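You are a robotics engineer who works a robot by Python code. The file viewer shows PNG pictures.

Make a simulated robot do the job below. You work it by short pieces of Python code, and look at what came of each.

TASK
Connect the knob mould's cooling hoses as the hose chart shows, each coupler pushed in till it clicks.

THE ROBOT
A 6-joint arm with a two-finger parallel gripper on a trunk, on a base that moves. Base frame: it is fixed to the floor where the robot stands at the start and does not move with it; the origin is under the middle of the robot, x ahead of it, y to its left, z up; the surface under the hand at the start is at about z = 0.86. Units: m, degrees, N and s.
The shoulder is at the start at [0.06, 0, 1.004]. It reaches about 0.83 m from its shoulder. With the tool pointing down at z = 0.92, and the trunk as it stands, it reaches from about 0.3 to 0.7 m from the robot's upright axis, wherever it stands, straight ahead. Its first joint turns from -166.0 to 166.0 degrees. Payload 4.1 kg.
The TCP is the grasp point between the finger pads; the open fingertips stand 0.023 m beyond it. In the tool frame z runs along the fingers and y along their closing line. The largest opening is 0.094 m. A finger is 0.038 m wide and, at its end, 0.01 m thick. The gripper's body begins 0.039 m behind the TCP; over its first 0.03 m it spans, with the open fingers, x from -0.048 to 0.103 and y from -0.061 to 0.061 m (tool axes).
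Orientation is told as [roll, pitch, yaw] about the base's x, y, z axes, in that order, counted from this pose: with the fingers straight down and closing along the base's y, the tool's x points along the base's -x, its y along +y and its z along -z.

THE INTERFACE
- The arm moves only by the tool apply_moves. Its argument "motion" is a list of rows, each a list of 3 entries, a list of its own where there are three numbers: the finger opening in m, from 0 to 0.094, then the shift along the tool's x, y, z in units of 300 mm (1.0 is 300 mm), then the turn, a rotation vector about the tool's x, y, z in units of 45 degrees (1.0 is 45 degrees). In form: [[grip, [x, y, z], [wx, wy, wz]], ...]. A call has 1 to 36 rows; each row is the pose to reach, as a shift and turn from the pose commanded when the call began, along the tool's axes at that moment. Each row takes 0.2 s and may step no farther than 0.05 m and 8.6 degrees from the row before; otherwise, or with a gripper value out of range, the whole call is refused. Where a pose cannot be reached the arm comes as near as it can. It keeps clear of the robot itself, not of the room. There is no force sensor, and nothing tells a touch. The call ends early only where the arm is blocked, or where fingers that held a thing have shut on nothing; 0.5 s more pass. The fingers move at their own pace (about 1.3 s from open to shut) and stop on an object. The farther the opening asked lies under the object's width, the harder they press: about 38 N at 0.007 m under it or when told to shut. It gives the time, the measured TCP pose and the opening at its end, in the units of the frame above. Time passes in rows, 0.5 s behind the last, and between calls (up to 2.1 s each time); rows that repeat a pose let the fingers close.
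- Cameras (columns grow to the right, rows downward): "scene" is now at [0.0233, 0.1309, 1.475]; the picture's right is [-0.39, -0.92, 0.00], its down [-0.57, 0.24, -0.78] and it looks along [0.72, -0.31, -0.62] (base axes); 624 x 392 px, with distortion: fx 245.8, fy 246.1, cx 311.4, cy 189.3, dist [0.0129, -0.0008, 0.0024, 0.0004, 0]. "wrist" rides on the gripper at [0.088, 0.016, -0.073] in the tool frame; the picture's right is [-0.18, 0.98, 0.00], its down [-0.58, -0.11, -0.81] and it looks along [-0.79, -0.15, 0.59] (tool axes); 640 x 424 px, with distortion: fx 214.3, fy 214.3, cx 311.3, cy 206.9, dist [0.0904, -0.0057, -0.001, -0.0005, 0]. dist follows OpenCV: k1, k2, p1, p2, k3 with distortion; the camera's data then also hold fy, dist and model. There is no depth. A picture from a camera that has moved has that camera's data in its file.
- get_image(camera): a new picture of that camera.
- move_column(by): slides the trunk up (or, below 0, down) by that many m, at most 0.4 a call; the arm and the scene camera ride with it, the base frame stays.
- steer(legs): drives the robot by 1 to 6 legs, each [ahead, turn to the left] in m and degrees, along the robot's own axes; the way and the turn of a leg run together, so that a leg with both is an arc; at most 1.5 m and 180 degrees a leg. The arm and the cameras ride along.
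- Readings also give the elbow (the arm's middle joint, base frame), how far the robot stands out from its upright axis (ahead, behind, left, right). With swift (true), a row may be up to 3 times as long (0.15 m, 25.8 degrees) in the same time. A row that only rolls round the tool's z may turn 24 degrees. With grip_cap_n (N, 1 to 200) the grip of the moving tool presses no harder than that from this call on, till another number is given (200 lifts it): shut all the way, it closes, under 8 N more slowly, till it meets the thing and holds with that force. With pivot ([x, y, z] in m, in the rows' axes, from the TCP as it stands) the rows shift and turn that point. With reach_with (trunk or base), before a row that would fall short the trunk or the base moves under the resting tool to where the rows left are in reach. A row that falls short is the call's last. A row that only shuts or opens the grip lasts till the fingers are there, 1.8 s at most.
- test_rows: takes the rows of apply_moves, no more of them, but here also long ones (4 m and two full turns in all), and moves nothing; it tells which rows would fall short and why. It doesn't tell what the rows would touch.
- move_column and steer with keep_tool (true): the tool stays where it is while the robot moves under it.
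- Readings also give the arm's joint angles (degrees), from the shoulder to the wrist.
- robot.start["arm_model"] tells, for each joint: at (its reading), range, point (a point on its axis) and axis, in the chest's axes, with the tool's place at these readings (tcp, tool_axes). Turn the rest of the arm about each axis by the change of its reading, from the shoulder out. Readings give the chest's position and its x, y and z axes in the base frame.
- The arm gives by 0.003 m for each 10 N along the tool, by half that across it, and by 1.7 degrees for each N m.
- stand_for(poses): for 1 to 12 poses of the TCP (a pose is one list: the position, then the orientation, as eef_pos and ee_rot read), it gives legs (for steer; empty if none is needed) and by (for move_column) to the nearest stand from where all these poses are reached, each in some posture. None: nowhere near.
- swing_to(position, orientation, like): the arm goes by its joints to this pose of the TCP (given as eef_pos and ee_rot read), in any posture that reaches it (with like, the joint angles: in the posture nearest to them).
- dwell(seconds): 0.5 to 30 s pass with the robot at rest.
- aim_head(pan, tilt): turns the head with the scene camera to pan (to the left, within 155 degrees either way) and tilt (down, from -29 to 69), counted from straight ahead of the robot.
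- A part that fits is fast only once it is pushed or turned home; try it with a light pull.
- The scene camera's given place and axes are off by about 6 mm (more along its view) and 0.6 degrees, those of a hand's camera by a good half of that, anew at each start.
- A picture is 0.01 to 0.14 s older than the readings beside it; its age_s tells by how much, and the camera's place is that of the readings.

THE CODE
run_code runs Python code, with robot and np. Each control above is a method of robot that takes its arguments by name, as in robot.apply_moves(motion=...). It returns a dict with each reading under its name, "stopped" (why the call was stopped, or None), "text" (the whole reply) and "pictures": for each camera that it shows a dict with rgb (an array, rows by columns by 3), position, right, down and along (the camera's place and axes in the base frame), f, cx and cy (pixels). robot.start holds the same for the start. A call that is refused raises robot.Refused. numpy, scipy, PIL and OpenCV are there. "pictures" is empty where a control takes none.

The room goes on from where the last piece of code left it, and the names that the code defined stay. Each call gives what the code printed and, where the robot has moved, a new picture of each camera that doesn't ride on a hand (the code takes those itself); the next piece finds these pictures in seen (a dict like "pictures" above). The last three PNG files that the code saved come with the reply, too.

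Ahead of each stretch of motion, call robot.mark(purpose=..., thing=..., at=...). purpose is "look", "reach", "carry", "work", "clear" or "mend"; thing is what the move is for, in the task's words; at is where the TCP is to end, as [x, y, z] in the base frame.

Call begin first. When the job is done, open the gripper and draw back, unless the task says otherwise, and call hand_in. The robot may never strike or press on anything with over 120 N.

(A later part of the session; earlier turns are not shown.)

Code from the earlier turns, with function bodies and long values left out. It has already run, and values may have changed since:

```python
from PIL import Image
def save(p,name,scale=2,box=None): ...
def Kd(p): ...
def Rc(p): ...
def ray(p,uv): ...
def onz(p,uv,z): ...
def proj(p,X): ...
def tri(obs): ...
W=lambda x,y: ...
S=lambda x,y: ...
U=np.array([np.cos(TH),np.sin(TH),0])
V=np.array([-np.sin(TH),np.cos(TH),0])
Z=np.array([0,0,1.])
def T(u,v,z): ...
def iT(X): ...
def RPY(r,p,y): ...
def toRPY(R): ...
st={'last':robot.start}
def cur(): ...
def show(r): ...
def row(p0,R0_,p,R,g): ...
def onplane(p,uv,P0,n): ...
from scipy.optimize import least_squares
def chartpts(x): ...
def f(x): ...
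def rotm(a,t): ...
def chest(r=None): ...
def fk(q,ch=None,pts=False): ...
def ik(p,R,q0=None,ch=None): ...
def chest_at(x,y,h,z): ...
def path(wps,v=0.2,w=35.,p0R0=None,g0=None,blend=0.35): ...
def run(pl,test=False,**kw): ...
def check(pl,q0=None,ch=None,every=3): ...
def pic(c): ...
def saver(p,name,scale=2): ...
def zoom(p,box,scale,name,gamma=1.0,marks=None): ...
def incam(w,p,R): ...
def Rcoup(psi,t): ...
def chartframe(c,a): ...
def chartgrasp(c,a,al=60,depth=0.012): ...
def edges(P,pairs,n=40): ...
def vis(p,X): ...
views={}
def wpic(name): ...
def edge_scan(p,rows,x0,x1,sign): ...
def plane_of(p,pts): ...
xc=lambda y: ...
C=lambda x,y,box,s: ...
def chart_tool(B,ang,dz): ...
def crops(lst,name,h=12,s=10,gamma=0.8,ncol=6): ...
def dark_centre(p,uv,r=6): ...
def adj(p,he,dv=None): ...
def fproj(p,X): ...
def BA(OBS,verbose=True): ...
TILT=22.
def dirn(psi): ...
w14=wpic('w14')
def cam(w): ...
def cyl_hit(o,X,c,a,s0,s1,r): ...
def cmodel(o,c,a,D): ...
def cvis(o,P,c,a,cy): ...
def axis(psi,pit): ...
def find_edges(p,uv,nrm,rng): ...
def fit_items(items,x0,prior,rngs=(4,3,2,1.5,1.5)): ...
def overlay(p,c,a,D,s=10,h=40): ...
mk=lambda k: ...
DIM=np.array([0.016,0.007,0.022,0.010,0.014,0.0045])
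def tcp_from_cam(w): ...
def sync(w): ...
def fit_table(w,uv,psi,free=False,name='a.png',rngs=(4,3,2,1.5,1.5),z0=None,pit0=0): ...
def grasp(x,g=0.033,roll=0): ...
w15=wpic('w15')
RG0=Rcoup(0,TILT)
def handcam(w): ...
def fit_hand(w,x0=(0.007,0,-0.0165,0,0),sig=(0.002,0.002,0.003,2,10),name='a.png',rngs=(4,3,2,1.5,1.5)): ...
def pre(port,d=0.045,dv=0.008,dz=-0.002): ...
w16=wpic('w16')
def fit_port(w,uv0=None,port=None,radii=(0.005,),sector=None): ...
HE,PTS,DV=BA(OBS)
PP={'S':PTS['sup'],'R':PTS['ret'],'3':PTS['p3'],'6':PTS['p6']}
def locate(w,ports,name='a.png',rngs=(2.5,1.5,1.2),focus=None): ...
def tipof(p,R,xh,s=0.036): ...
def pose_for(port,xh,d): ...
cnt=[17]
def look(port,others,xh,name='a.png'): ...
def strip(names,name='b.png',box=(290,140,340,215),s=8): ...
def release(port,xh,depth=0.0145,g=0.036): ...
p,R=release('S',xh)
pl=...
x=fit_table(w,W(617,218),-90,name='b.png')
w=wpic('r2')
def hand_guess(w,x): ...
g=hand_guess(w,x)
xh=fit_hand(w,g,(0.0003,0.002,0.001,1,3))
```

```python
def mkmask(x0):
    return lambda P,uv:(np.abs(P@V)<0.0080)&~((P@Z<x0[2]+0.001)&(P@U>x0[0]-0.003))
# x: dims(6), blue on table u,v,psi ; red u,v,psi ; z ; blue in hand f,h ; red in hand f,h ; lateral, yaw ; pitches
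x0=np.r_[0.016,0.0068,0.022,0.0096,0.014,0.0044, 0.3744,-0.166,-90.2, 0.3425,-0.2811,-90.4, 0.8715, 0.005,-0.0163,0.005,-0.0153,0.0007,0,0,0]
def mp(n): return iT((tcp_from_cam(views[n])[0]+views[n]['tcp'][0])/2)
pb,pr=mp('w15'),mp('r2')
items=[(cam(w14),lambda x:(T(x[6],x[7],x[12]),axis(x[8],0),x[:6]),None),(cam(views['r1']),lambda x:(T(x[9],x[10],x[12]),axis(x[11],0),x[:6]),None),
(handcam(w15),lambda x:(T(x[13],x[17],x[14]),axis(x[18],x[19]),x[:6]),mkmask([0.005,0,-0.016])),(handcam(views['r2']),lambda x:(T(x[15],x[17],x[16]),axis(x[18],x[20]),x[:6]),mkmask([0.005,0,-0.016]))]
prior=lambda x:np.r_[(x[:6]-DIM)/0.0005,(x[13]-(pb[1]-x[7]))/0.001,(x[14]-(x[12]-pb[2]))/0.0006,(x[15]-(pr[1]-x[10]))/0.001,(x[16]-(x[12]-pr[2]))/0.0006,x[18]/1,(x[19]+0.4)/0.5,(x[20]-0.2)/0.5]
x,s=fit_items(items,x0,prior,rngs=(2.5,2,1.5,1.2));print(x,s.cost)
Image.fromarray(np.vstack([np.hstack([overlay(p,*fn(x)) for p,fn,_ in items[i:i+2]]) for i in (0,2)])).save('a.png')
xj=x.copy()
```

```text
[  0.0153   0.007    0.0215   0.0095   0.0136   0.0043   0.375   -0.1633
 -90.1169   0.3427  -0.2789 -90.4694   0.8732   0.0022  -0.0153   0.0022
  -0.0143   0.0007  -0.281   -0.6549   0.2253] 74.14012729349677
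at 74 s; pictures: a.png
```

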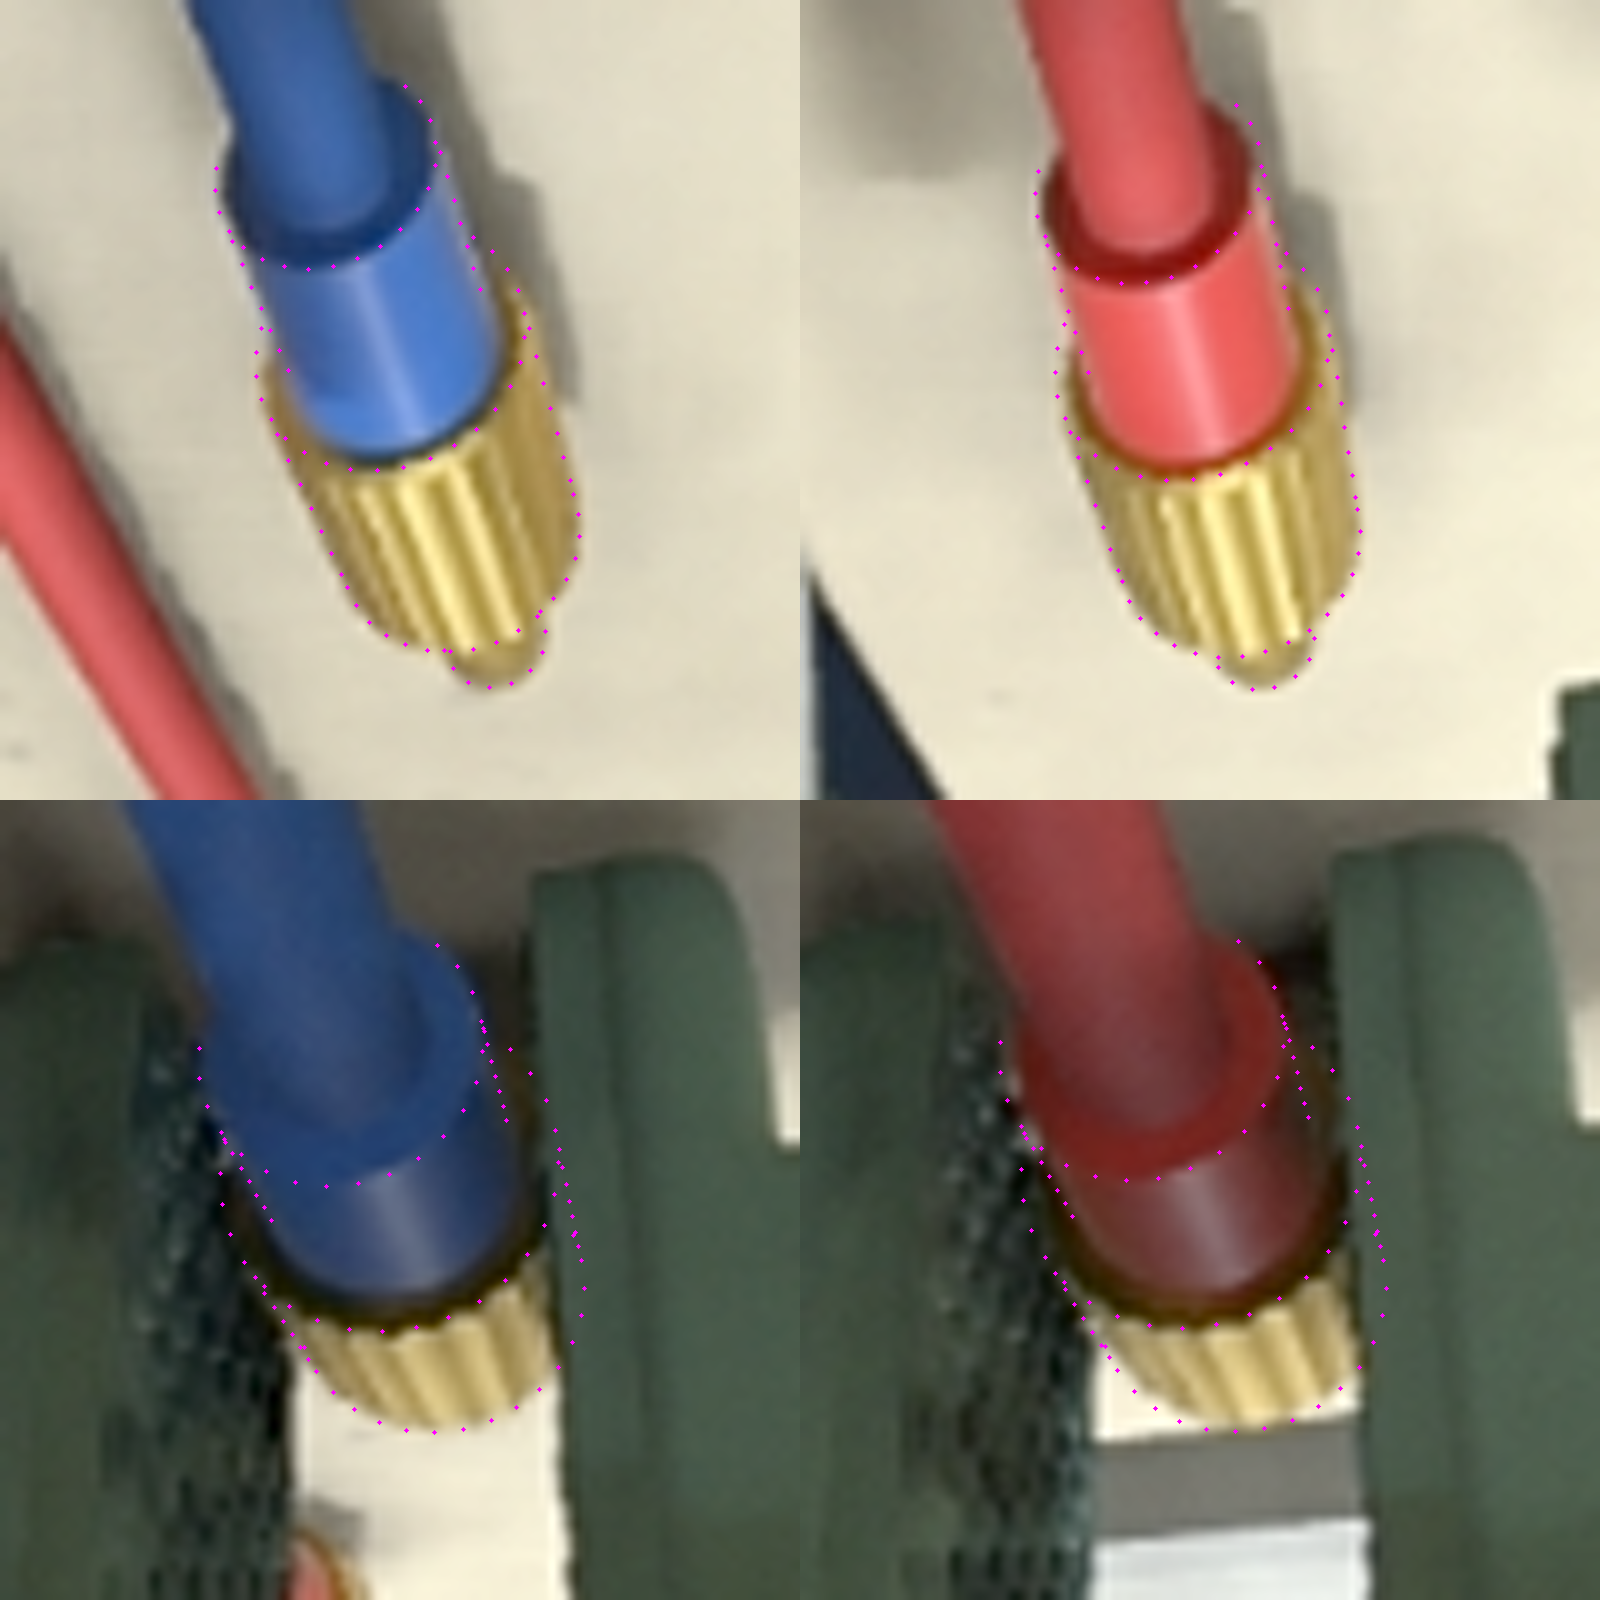

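```python
DIM=np.array([0.0158,0.0069,0.022,0.0096,0.014,0.0044])
def inhand(w,name='b.png',h=-0.0162,sh=0.0002): return fit_hand(w,(0.006,0.0006,h,-0.3,-0.5),(0.002,0.0003,sh,0.5,2),name)
xref=inhand(w16,None)
for n in ('w19','w22'):
    p,R=locate(views[n],list('SR36'),None);print(iT(tipof(p,R,xref)[0]-PP['S'])*1000)
xh=inhand(views['r2'],None)
def pre(port,xh,d=0.045): return pose_for(port,xh,d)[0]+T(0,0.007,-0.002)
robot.mark(purpose='carry',thing='red hose coupler to RETURN',at=pre('R',xh).tolist())
p,R=st['cmd']
pl=path([(p+T(0.003,-0.008,0.045),R,0,0.08),(T(0.44,-0.285,0.975),Rcoup(-45,TILT),0),(pre('R',xh),RG0,0)],v=0.13,w=32)
r=run(pl)
w=wpic('r3');save(w,'w.png');xh=inhand(w);p,R=locate(w,list('R36'))
```

```text
in hand mm [  4.5   0.7 -16.1] yaw,pitch [-0.6 -1. ] tip [ 40.5   0.4 -16.7] cost 17.0
locate: shift mm [-0.15  0.15  0.19] tcp [ 0.6291 -0.1597  0.9782] read [ 0.6285 -0.1608  0.9781] cost 5.1 n 126
[ 9.306   0.1937 -0.2558]
locate: shift mm [ 0.1  -0.19 -0.37] tcp [ 0.634  -0.1596  0.9779] read [ 0.6343 -0.1595  0.9786] cost 4.1 n 115
[14.3809 -0.0307  0.0215]
in hand mm [  7.1   0.5 -16. ] yaw,pitch [-0.5  0.5] tip [ 43.1   0.2 -15.7] cost 14.7
t 77.8 stopped None pos [ 0.474  -0.3897  0.98  ] uvz [ 0.5704 -0.2261  0.98  ] rot [-0.1, -22.1, -17.9] grip 0.0185 
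  q [48.3, 39.2, 0.0, 73.3, 19.9, 53.7, -57.4] trunk [-0.45, 0.14] base [0.1275, 0.1513, -17.2]
  err mm [-1.7904  0.1331  3.2772] deg [-0.1189 -0.0668 -0.1375]
in hand mm [  7.2   0.8 -16.1] yaw,pitch [-0.  -0.3] tip [ 43.2   0.8 -16.2] cost 11.2
locate: shift mm [-0.01 -0.61  2.38] tcp [ 0.571  -0.2252  0.9796] read [ 0.5704 -0.2261  0.98  ] cost 17.4 n 78
at 78 s; pictures: scene, w.png, b.png, a.png
```

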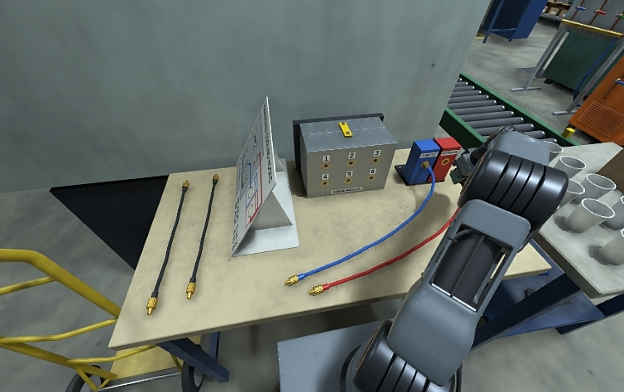

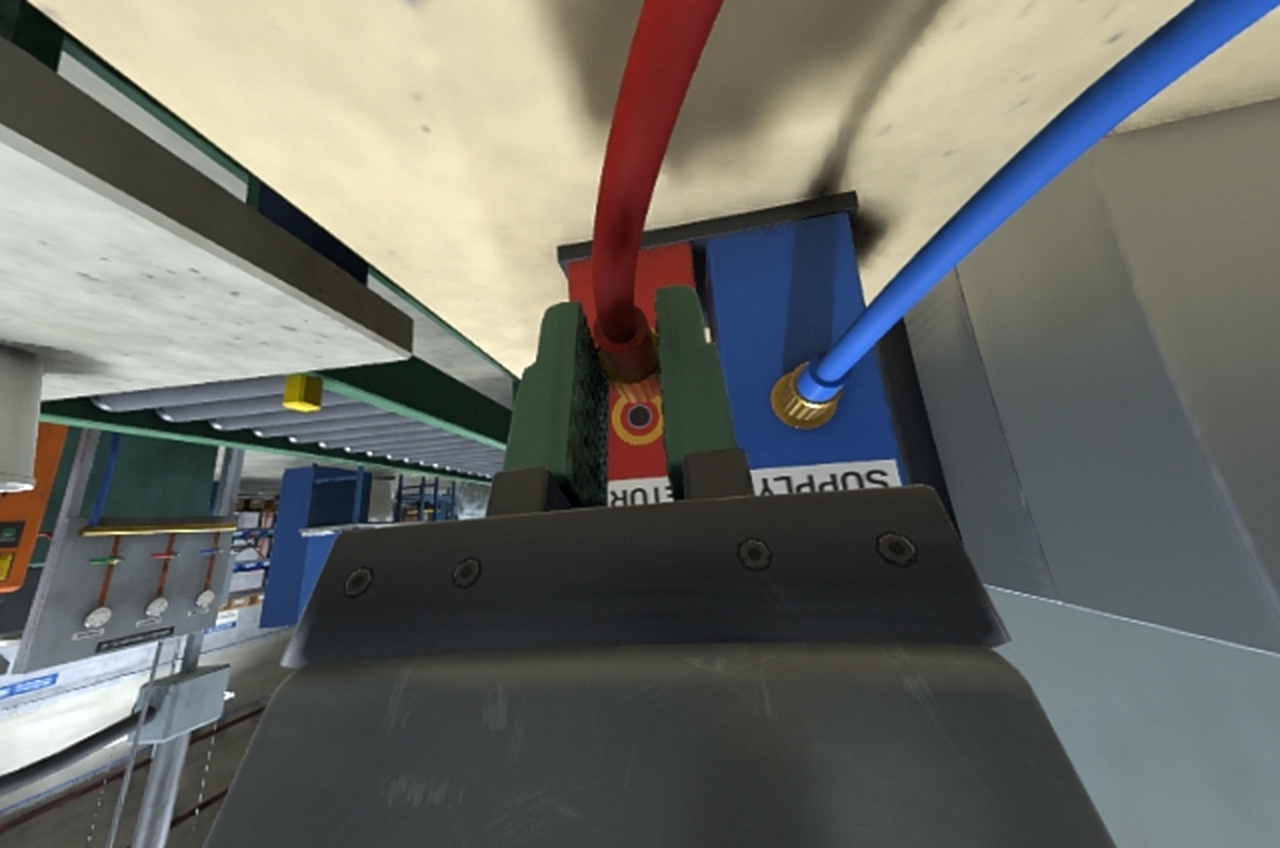

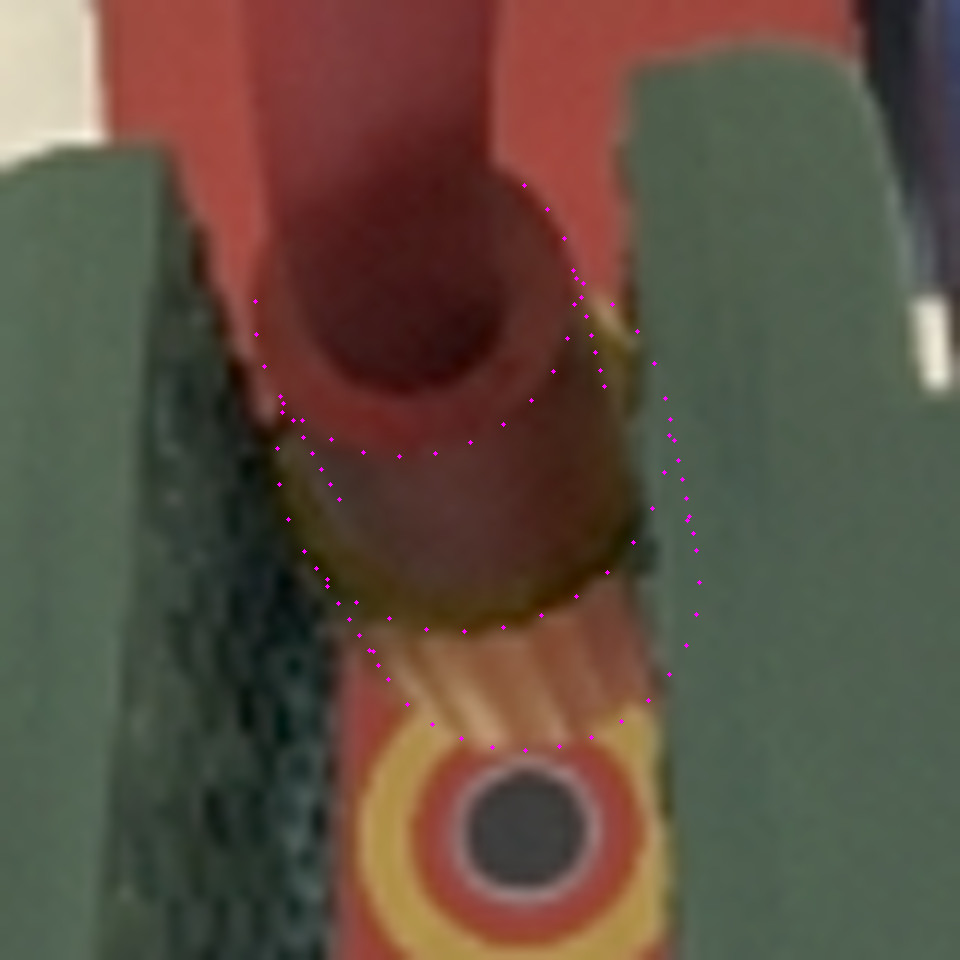

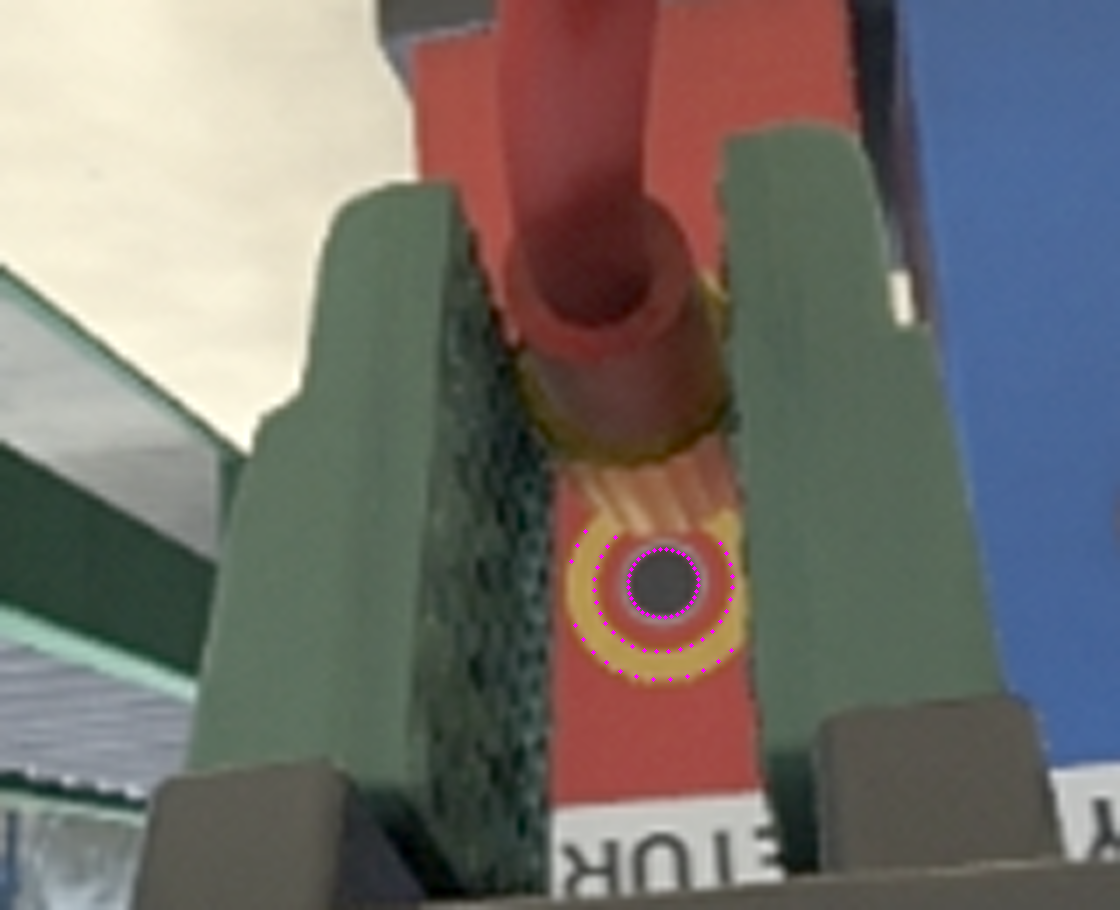

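```python
def align(port,others,xh,pR):
    st['cmd']=pR
    pt,Rt=pose_for(port,xh,0.005)
    r=run(path([(pt-U*0.012,Rt,0,0.07),(pt,Rt,0,0.03)]))
    p,R=look(port,others,xh,'al.png');e=iT(tipof(p,R,xh)[0]-PP[port])*1000
    return (p,R),e
def press(port,others,xh,pR,what,depth=0.0215):
    st['cmd']=pR
    robot.mark(purpose='work',thing=what,at=pose_for(port,xh,-0.014)[0].tolist())
    r=run(path([(*pose_for(port,xh,0.002),0),(*pose_for(port,xh,-0.008),0)],v=0.02))
    p,R=look(port,others,xh,None);e=iT(tipof(p,R,xh)[0]-PP[port])*1000;n=['w%d'%cnt[0]]
    if e[0]<3.5 or r['stopped']: print('NOT ENTERED');strip(n);return False
    r=run(path([(*pose_for(port,xh,-depth),0)],v=0.015))
    p,R=look(port,others,xh,None);e=iT(tipof(p,R,xh)[0]-PP[port])*1000;n+=['w%d'%cnt[0]]
    if e[0]<12.8 or r['stopped']: print('NOT HOME');strip(n);return False
    d=e[0]/1000
    r=run(path([(*pose_for(port,xh,-d+0.003),0)],v=0.02))
    p,R=look(port,others,xh);e=iT(tipof(p,R,xh)[0]-PP[port])*1000;n+=['w%d'%cnt[0]];strip(n);st['depth']=e[0]/1000
    return True
pR,e=align('R','',xh,(p,R))
if np.hypot(e[1],e[2])<1.6: print(press('R','',xh,pR,'red hose coupler into RETURN'))
```

```text
t 79.5 stopped None pos [ 0.5101 -0.4096  0.9768] uvz [ 0.6109 -0.2341  0.9768] rot [0.4, -22.4, -18.3] grip 0.0185 
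  q [46.1, 46.9, 0.0, 60.6, 18.9, 57.9, -53.2] trunk [-0.45, 0.14] base [0.1275, 0.1513, -17.2]
  err mm [-0.9917 -0.36   -1.8403] deg [ 0.3104 -0.2406 -0.1026]
locate: shift mm [0.41 0.92 0.37] tcp [ 0.6124 -0.2337  0.9776] read [ 0.6109 -0.2341  0.9768] cost 5.8 n 24
tip-port mm [-4.4   0.07 -0.79] axis [ 1.    -0.006  0.006] lag mm [-0.5  -0.04  1.06]
t 80.9 stopped None pos [ 0.5212 -0.4136  0.9783] uvz [ 0.6227 -0.2345  0.9783] rot [0.0, -21.7, -17.4] grip 0.0185 
  q [45.2, 49.1, 0.0, 56.3, 17.5, 60.1, -51.7] trunk [-0.45, 0.14] base [0.1275, 0.1513, -17.2]
  err mm [-2.2002 -0.7753 -0.3403] deg [0.173  0.5413 0.6453]
locate: shift mm [-0.06  0.   -0.75] tcp [ 0.6227 -0.2334  0.9788] read [ 0.6227 -0.2345  0.9783] cost 5.8 n 17
tip-port mm [ 5.6   0.71 -0.33] axis [ 0.9999  0.0046 -0.0105] lag mm [ 2.22 -0.31 -0.12]
t 82.4 stopped None pos [ 0.5297 -0.4166  0.9791] uvz [ 0.6317 -0.2347  0.9791] rot [0.1, -21.2, -17.6] grip 0.0185 
  q [44.4, 51.5, 0.0, 51.9, 16.6, 62.1, -50.0] trunk [-0.45, 0.14] base [0.1274, 0.1513, -17.3]
  err mm [-6.6901 -1.0333  0.4597] deg [0.4154 0.9885 0.4824]
locate: shift mm [-0.18  0.49 -0.91] tcp [ 0.6325 -0.2337  0.9786] read [ 0.6317 -0.2347  0.9791] cost 1.2 n 7
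tip-port mm [15.27  0.45 -0.84] axis [ 0.9998  0.0056 -0.018 ] lag mm [5.92 0.   0.07]
t 83.8 stopped None pos [ 0.5296 -0.4146  0.9783] uvz [ 0.631  -0.2329  0.9783] rot [-0.3, -22.5, -17.4] grip 0.0185 
  q [44.8, 50.1, 0.0, 54.7, 17.9, 59.8, -51.5] trunk [-0.45, 0.14] base [0.1277, 0.1512, -17.1]
  err mm [ 1.8325  0.8404 -0.3403] deg [-0.3348 -0.1363  0.5311]
locate: shift mm [-0.09 -0.33 -0.35] tcp [ 0.6318 -0.2339  0.9778] read [ 0.631  -0.2329  0.9783] cost 0.8 n 9
tip-port mm [14.95  0.21 -0.66] axis [1.     0.0067 0.0041] lag mm [-2.62  0.22  0.84]
True
at 84 s; pictures: scene, al.png, a.png, b.png
```

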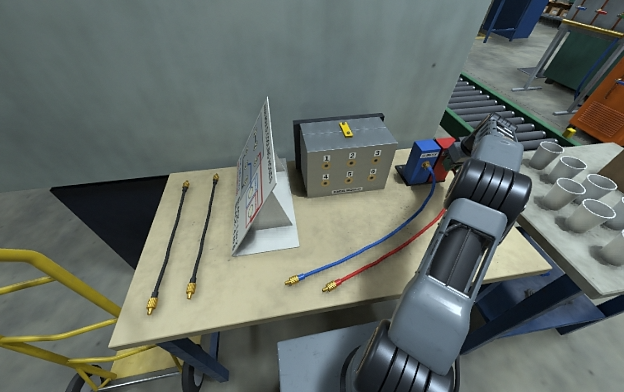

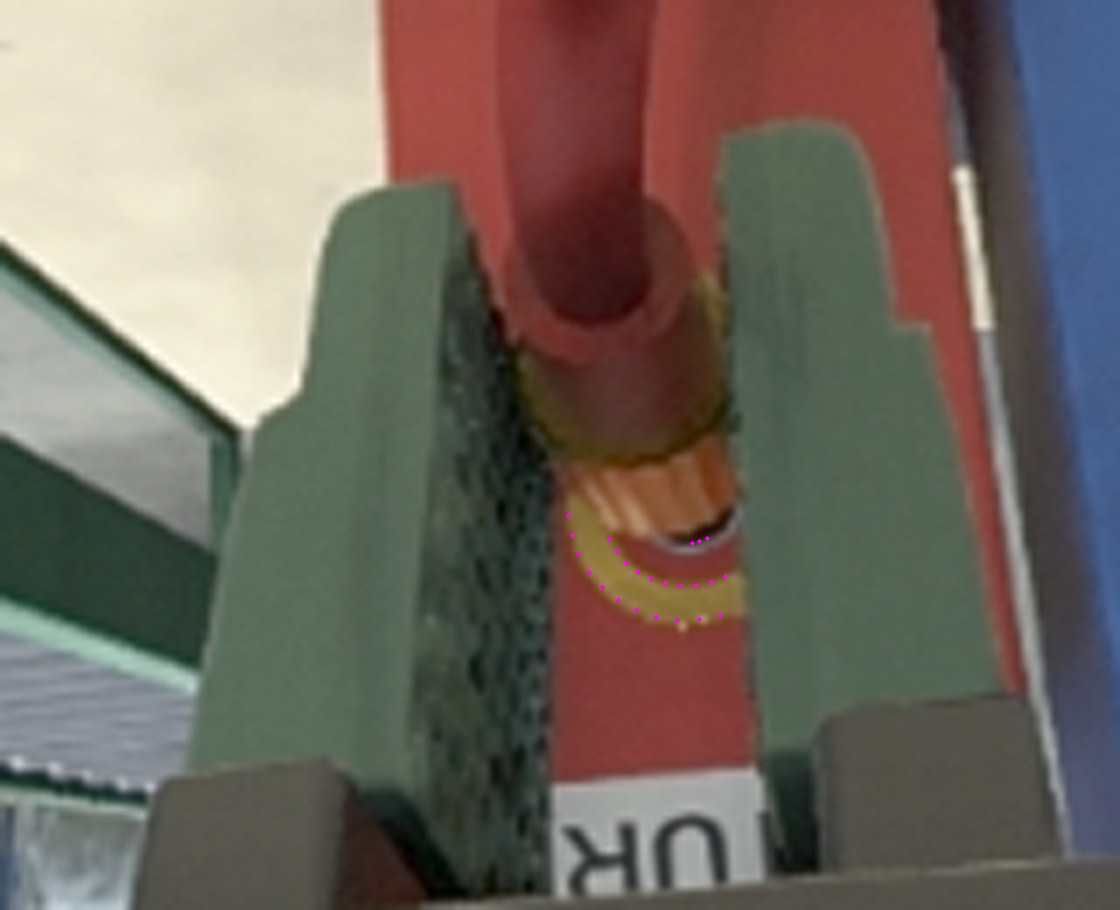

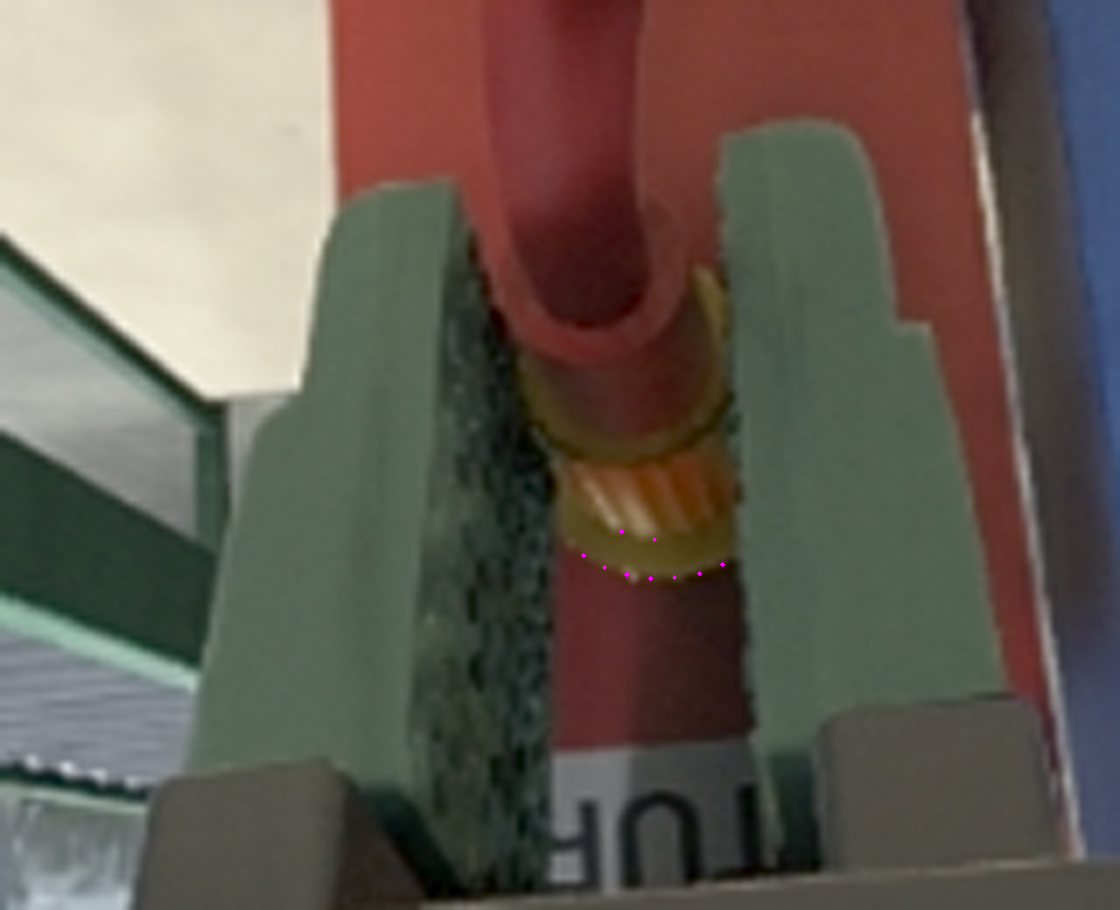

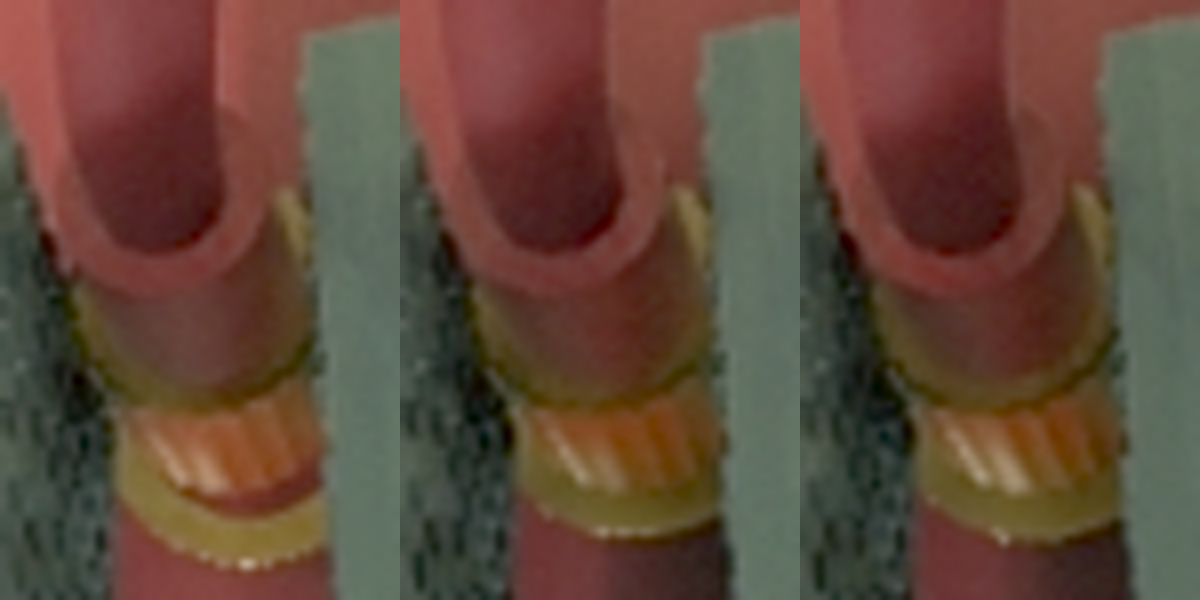

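```python
p,R=release('R',xh,st['depth'])
sA=pic('scene')
for k,(v,z) in {'1':(0.1815,1.0024),'2':(0.1023,1.0024),'4':(0.1815,0.9274),'5':(0.1023,0.9274)}.items(): PP[k]=T(0.6612+(v-0.023)*0.004,v,z)
ob=[(PP[k],dark_centre(sA,uv,3)) for k,uv in [('1',(326,165)),('2',(351,162.5)),('3',(376,160)),('4',(325,183)),('5',(348,180)),('6',(372,177.5))]]
ob+=[(PTS['mFLb'],S(921,591)),(PTS['bk1far'],S(648,523)),(PTS['bk2far'],S(559,543)),(PTS['redtip'],S(868,882)),(T(0.3045,0.7375,0.862),S(325,1042))]
XX=np.array([o[0] for o in ob]);uvs=np.array([o[1] for o in ob])
s=least_squares(lambda h:np.r_[(fproj(adj(sA,h),XX)-uvs).ravel()/0.4,h[:3]/0.008,h[3:]/0.012],np.zeros(6),x_scale=1e-3);HS=s.x;print(HS,s.fun.round(1))
def sc(p,uv,z=0.872): return iT(onz(adj(p,HS),uv,z))
zoom(sA,(270,255,360,305),14,'a.png')
print(sc(sA,(297,279)),sc(sA,(285,283)),sc(sA,(335,284)),sc(sA,(323,289.5)))
```

```text
t 84.9 stopped None pos [ 0.5278 -0.4161  0.9781] uvz [ 0.6297 -0.2348  0.9781] rot [-0.1, -22.1, -17.9] grip 0.0361 
  q [44.7, 50.4, 0.0, 54.0, 17.4, 60.4, -50.6] trunk [-0.45, 0.14] base [0.1274, 0.1513, -17.3]
  err mm [-2.1021 -1.1381 -0.5403] deg [-0.0362  0.1886  0.1076]
[ 0.0005 -0.0024 -0.01   -0.0035  0.0139 -0.0005] [ 1.6 -1.   0.8 -0.5 -0.5 -0.   1.  -0.8  0.1 -0.3 -0.5 -0.3  0.9  2.
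 -1.   0.8 -1.8  1.1 -1.3  0.9  0.5 -1.2  0.1 -0.3 -1.3 -0.3  1.2 -0. ]
[0.3766 0.3145 0.872 ] [0.3714 0.3462 0.872 ] [0.347  0.2205 0.872 ] [0.3385 0.2537 0.872 ]
at 85 s; pictures: scene, a.png
```

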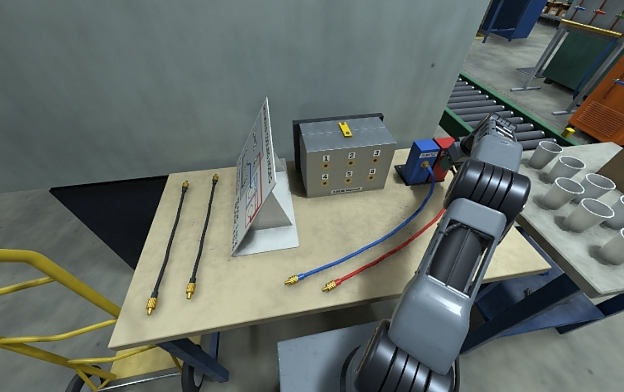

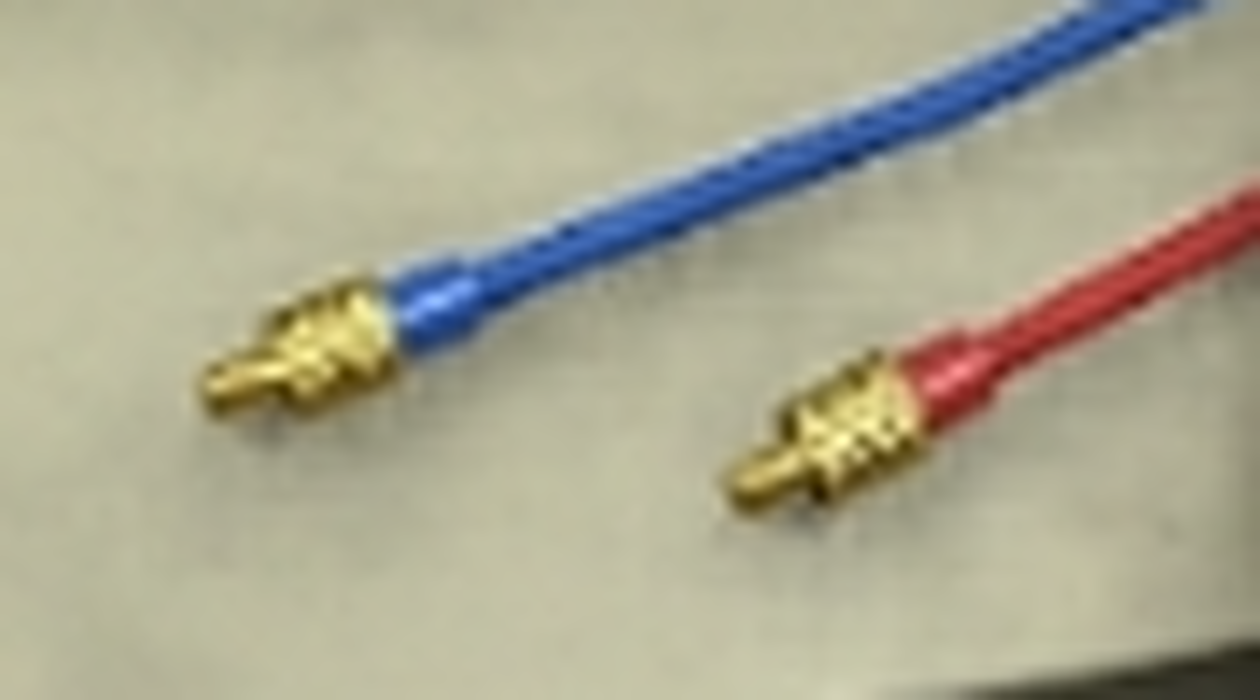

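```python
def pregrasp(u,v,psi,h=0.945): return T(u,v,h)-dirn(psi)*0.022,Rcoup(psi,TILT)
pl=path([(p+T(-0.03,0,0.045),R,0.036,0.09),(T(0.50,0.02,1.04),Rcoup(45,TILT),0.036),(*pregrasp(0.377,0.313,100),0.036)],v=0.22,w=38)
q=check(pl);run(pl,test=True)
print(ik(T(0.377,0.308,0.887),Rcoup(100,TILT),q))
print(ik(T(0.347,0.217,0.887),Rcoup(105,TILT),q))
print([sc(sA,a) for a in [(400,249),(425,231),(370,268)]])
```

```text
0 [ 0.6295 -0.2337  0.9822] [ 45.  50.  55.  18.  60. -51.] 0.0
3 [ 0.6012 -0.2222  1.0184] [ 46.  41.  63.  18.  61. -52.] 0.0
6 [ 0.556  -0.1196  1.031 ] [ 43.  24.  89.  23.  59. -73.] 0.0
9 [ 0.5083 -0.0015  1.0352] [ 36.   8. 109.  25.  59. -89.] 0.0
12 [0.4604 0.1102 1.0084] [  24.   -2.  126.   26.   57. -102.] 0.0
15 [0.4124 0.2195 0.9701] [   7.   -6.  139.   29.   52. -110.] 0.0
18 [0.3808 0.2913 0.945 ] [  -9.   -5.  143.   31.   46. -113.] 0.0
every row is in reach
(array([ -12.754 ,    5.7256,    0.    ,  145.4393,   41.1177,   34.6528,
       -122.1263]), 2.1654730309716838e-05)
(array([   7.5091,    4.9242,    0.    ,  147.    ,   28.3593,   45.498 ,
       -136.0098]), 11.835722112756082)
[array([0.4144, 0.0127, 0.872 ]), array([ 0.46  , -0.0887,  0.872 ]), array([0.3735, 0.1172, 0.872 ])]
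at 85 s; pictures: scene
```

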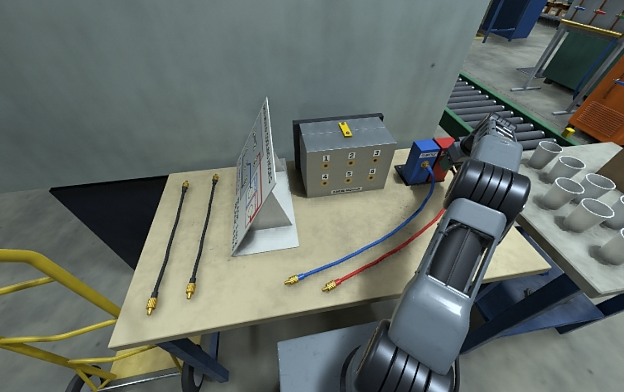

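```python
r=run(path([(p+T(-0.02,0,0.045),R,0.036,0.1)]))
robot.mark(purpose='reach',thing='blue hose coupler',at=T(0.377,0.308,0.888).tolist())
show(robot.steer(legs=[[-0.04,0]]));st['cmd']=None
w=wpic('b0');sync(w)
pl=path([(T(0.49,0.02,1.04),Rcoup(45,TILT),0.036),(*pregrasp(0.377,0.313,100),0.036)],v=0.22,w=38)
r=run(pl)
w=wpic('b1');save(w,'w.png');save(views['b0'],'w0.png')
```

```text
t 86.1 stopped None pos [ 0.5124 -0.4089  1.0216] uvz [ 0.6129 -0.2327  1.0216] rot [-0.1, -22.0, -17.9] grip 0.0361 
  q [45.9, 45.3, 0.0, 55.4, 17.1, 64.3, -50.6] trunk [-0.45, 0.14] base [0.1275, 0.1512, -17.2]
  err mm [ 1.0341  1.0096 -2.0403] deg [-0.0053  0.2837  0.1077]
t 87.2 stopped None pos [ 0.4721 -0.3976  1.0225] uvz [ 0.571  -0.2342  1.0225] rot [-0.1, -22.0, -17.8] grip 0.0361 
  q [46.0, 45.3, 0.0, 55.4, 17.1, 64.4, -50.6] trunk [-0.45, 0.14] base [0.0909, 0.1649, -16.8]
t 90.9 stopped None pos [0.4527 0.1598 0.9424] uvz [0.3822 0.2905 0.9424] rot [-0.1, -21.9, 82.1] grip 0.0361 
  q [-7.6, 2.1, 0.0, 135.4, 30.4, 47.3, -113.3] trunk [-0.45, 0.14] base [0.0909, 0.1649, -16.8]
  err mm [ 1.3586 -0.7957 -2.6   ] deg [-0.1117 -0.0782 -0.1374]
at 91 s; pictures: scene, w.png, w0.png
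```

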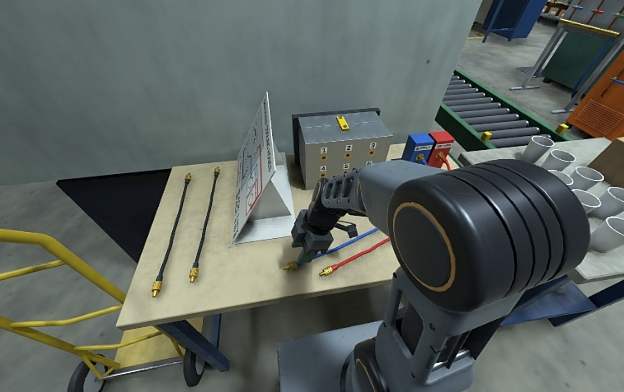

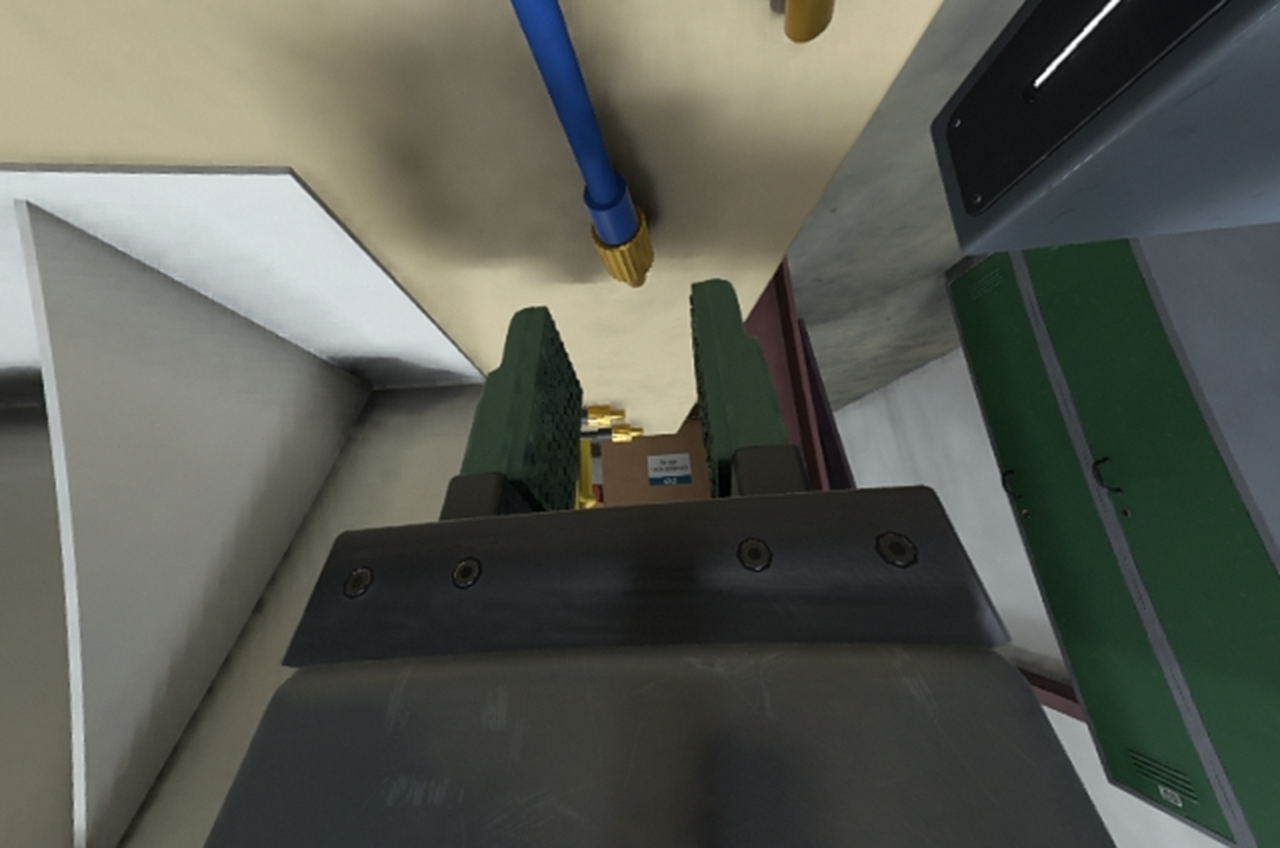

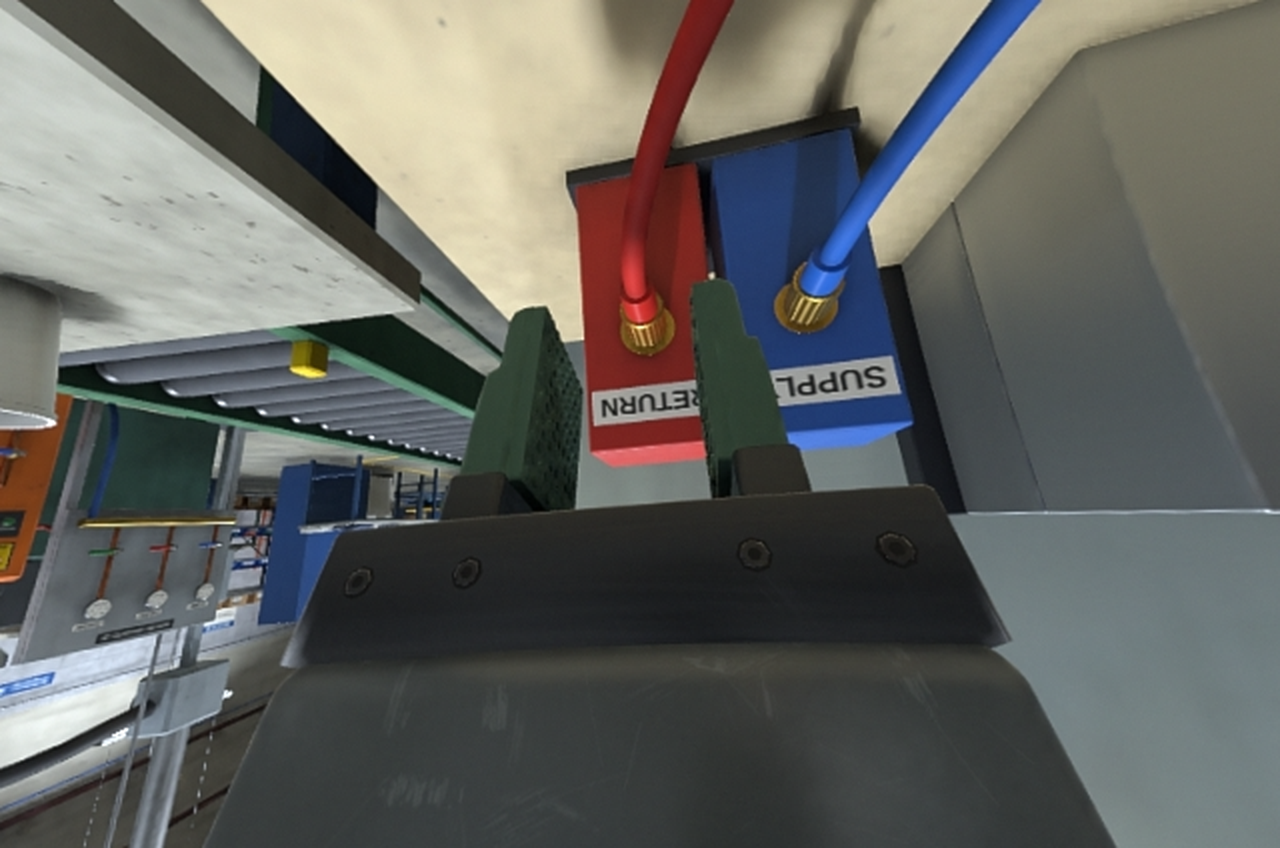

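```python
BACK=0.0058;HG=0.0155
x=fit_table(w,W(616,224),100,name='c.png');x[4]=0
sync(w)
r=grasp(x)
w=wpic('b2');print(iT(tcp_from_cam(w)[0]));xh=inhand(w,None)
assert 0.017<r['grip_width']<0.02
robot.mark(purpose='carry',thing='blue hose coupler to port 5',at=pre('5',xh).tolist())
p,R=st['cmd']
pl=path([(p+T(0.005,-0.005,0.05),R,0,0.08),(T(0.46,0.235,0.985),Rcoup(55,TILT),0),(T(0.535,0.135,0.965),Rcoup(10,TILT),0),(pre('5',xh),RG0,0)],v=0.11,w=30)
r=run(pl)
w=wpic('b3');save(w,'w.png');xh=inhand(w)
```

```text
coupler [  0.3798   0.3133   0.872  103.1734  -0.6155] cost 26.1
cmd-cam [-0.2537  0.5182  2.2402] [0.1327 0.0943 0.1441] read-cam [ 1.1049 -0.2775 -0.3598]
t 93.4 stopped None pos [0.457  0.1767 0.8889] uvz [0.3811 0.3079 0.8889] rot [0.5, -22.0, 85.4] grip 0.0186 
  q [-10.7, 11.8, 0.0, 135.9, 36.1, 39.5, -121.6] trunk [-0.45, 0.14] base [0.0909, 0.1649, -16.8]
  err mm [-0.0022  0.2488  1.443 ] deg [0.0373 0.4621 0.2139]
[0.3811 0.3086 0.8896]
in hand mm [  3.1   0.7 -16. ] yaw,pitch [-0.4 -1.2] tip [ 39.1   0.4 -16.8] cost 19.0
t 98.5 stopped None pos [ 0.5837 -0.0724  0.9434] uvz [0.5779 0.1095 0.9434] rot [-0.1, -22.0, -17.7] grip 0.0186 
  q [10.6, 20.8, 0.0, 110.0, 7.7, 27.7, -16.1] trunk [-0.45, 0.14] base [0.0909, 0.1649, -16.8]
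  err mm [0.7955 0.595  2.0832] deg [-0.0883  0.0283  0.0625]
in hand mm [  3.3   0.6 -16.3] yaw,pitch [ 0.2 -1.5] tip [ 39.3   0.7 -17.2] cost 19.8
at 99 s; pictures: scene, c.png, w.png, b.png
```

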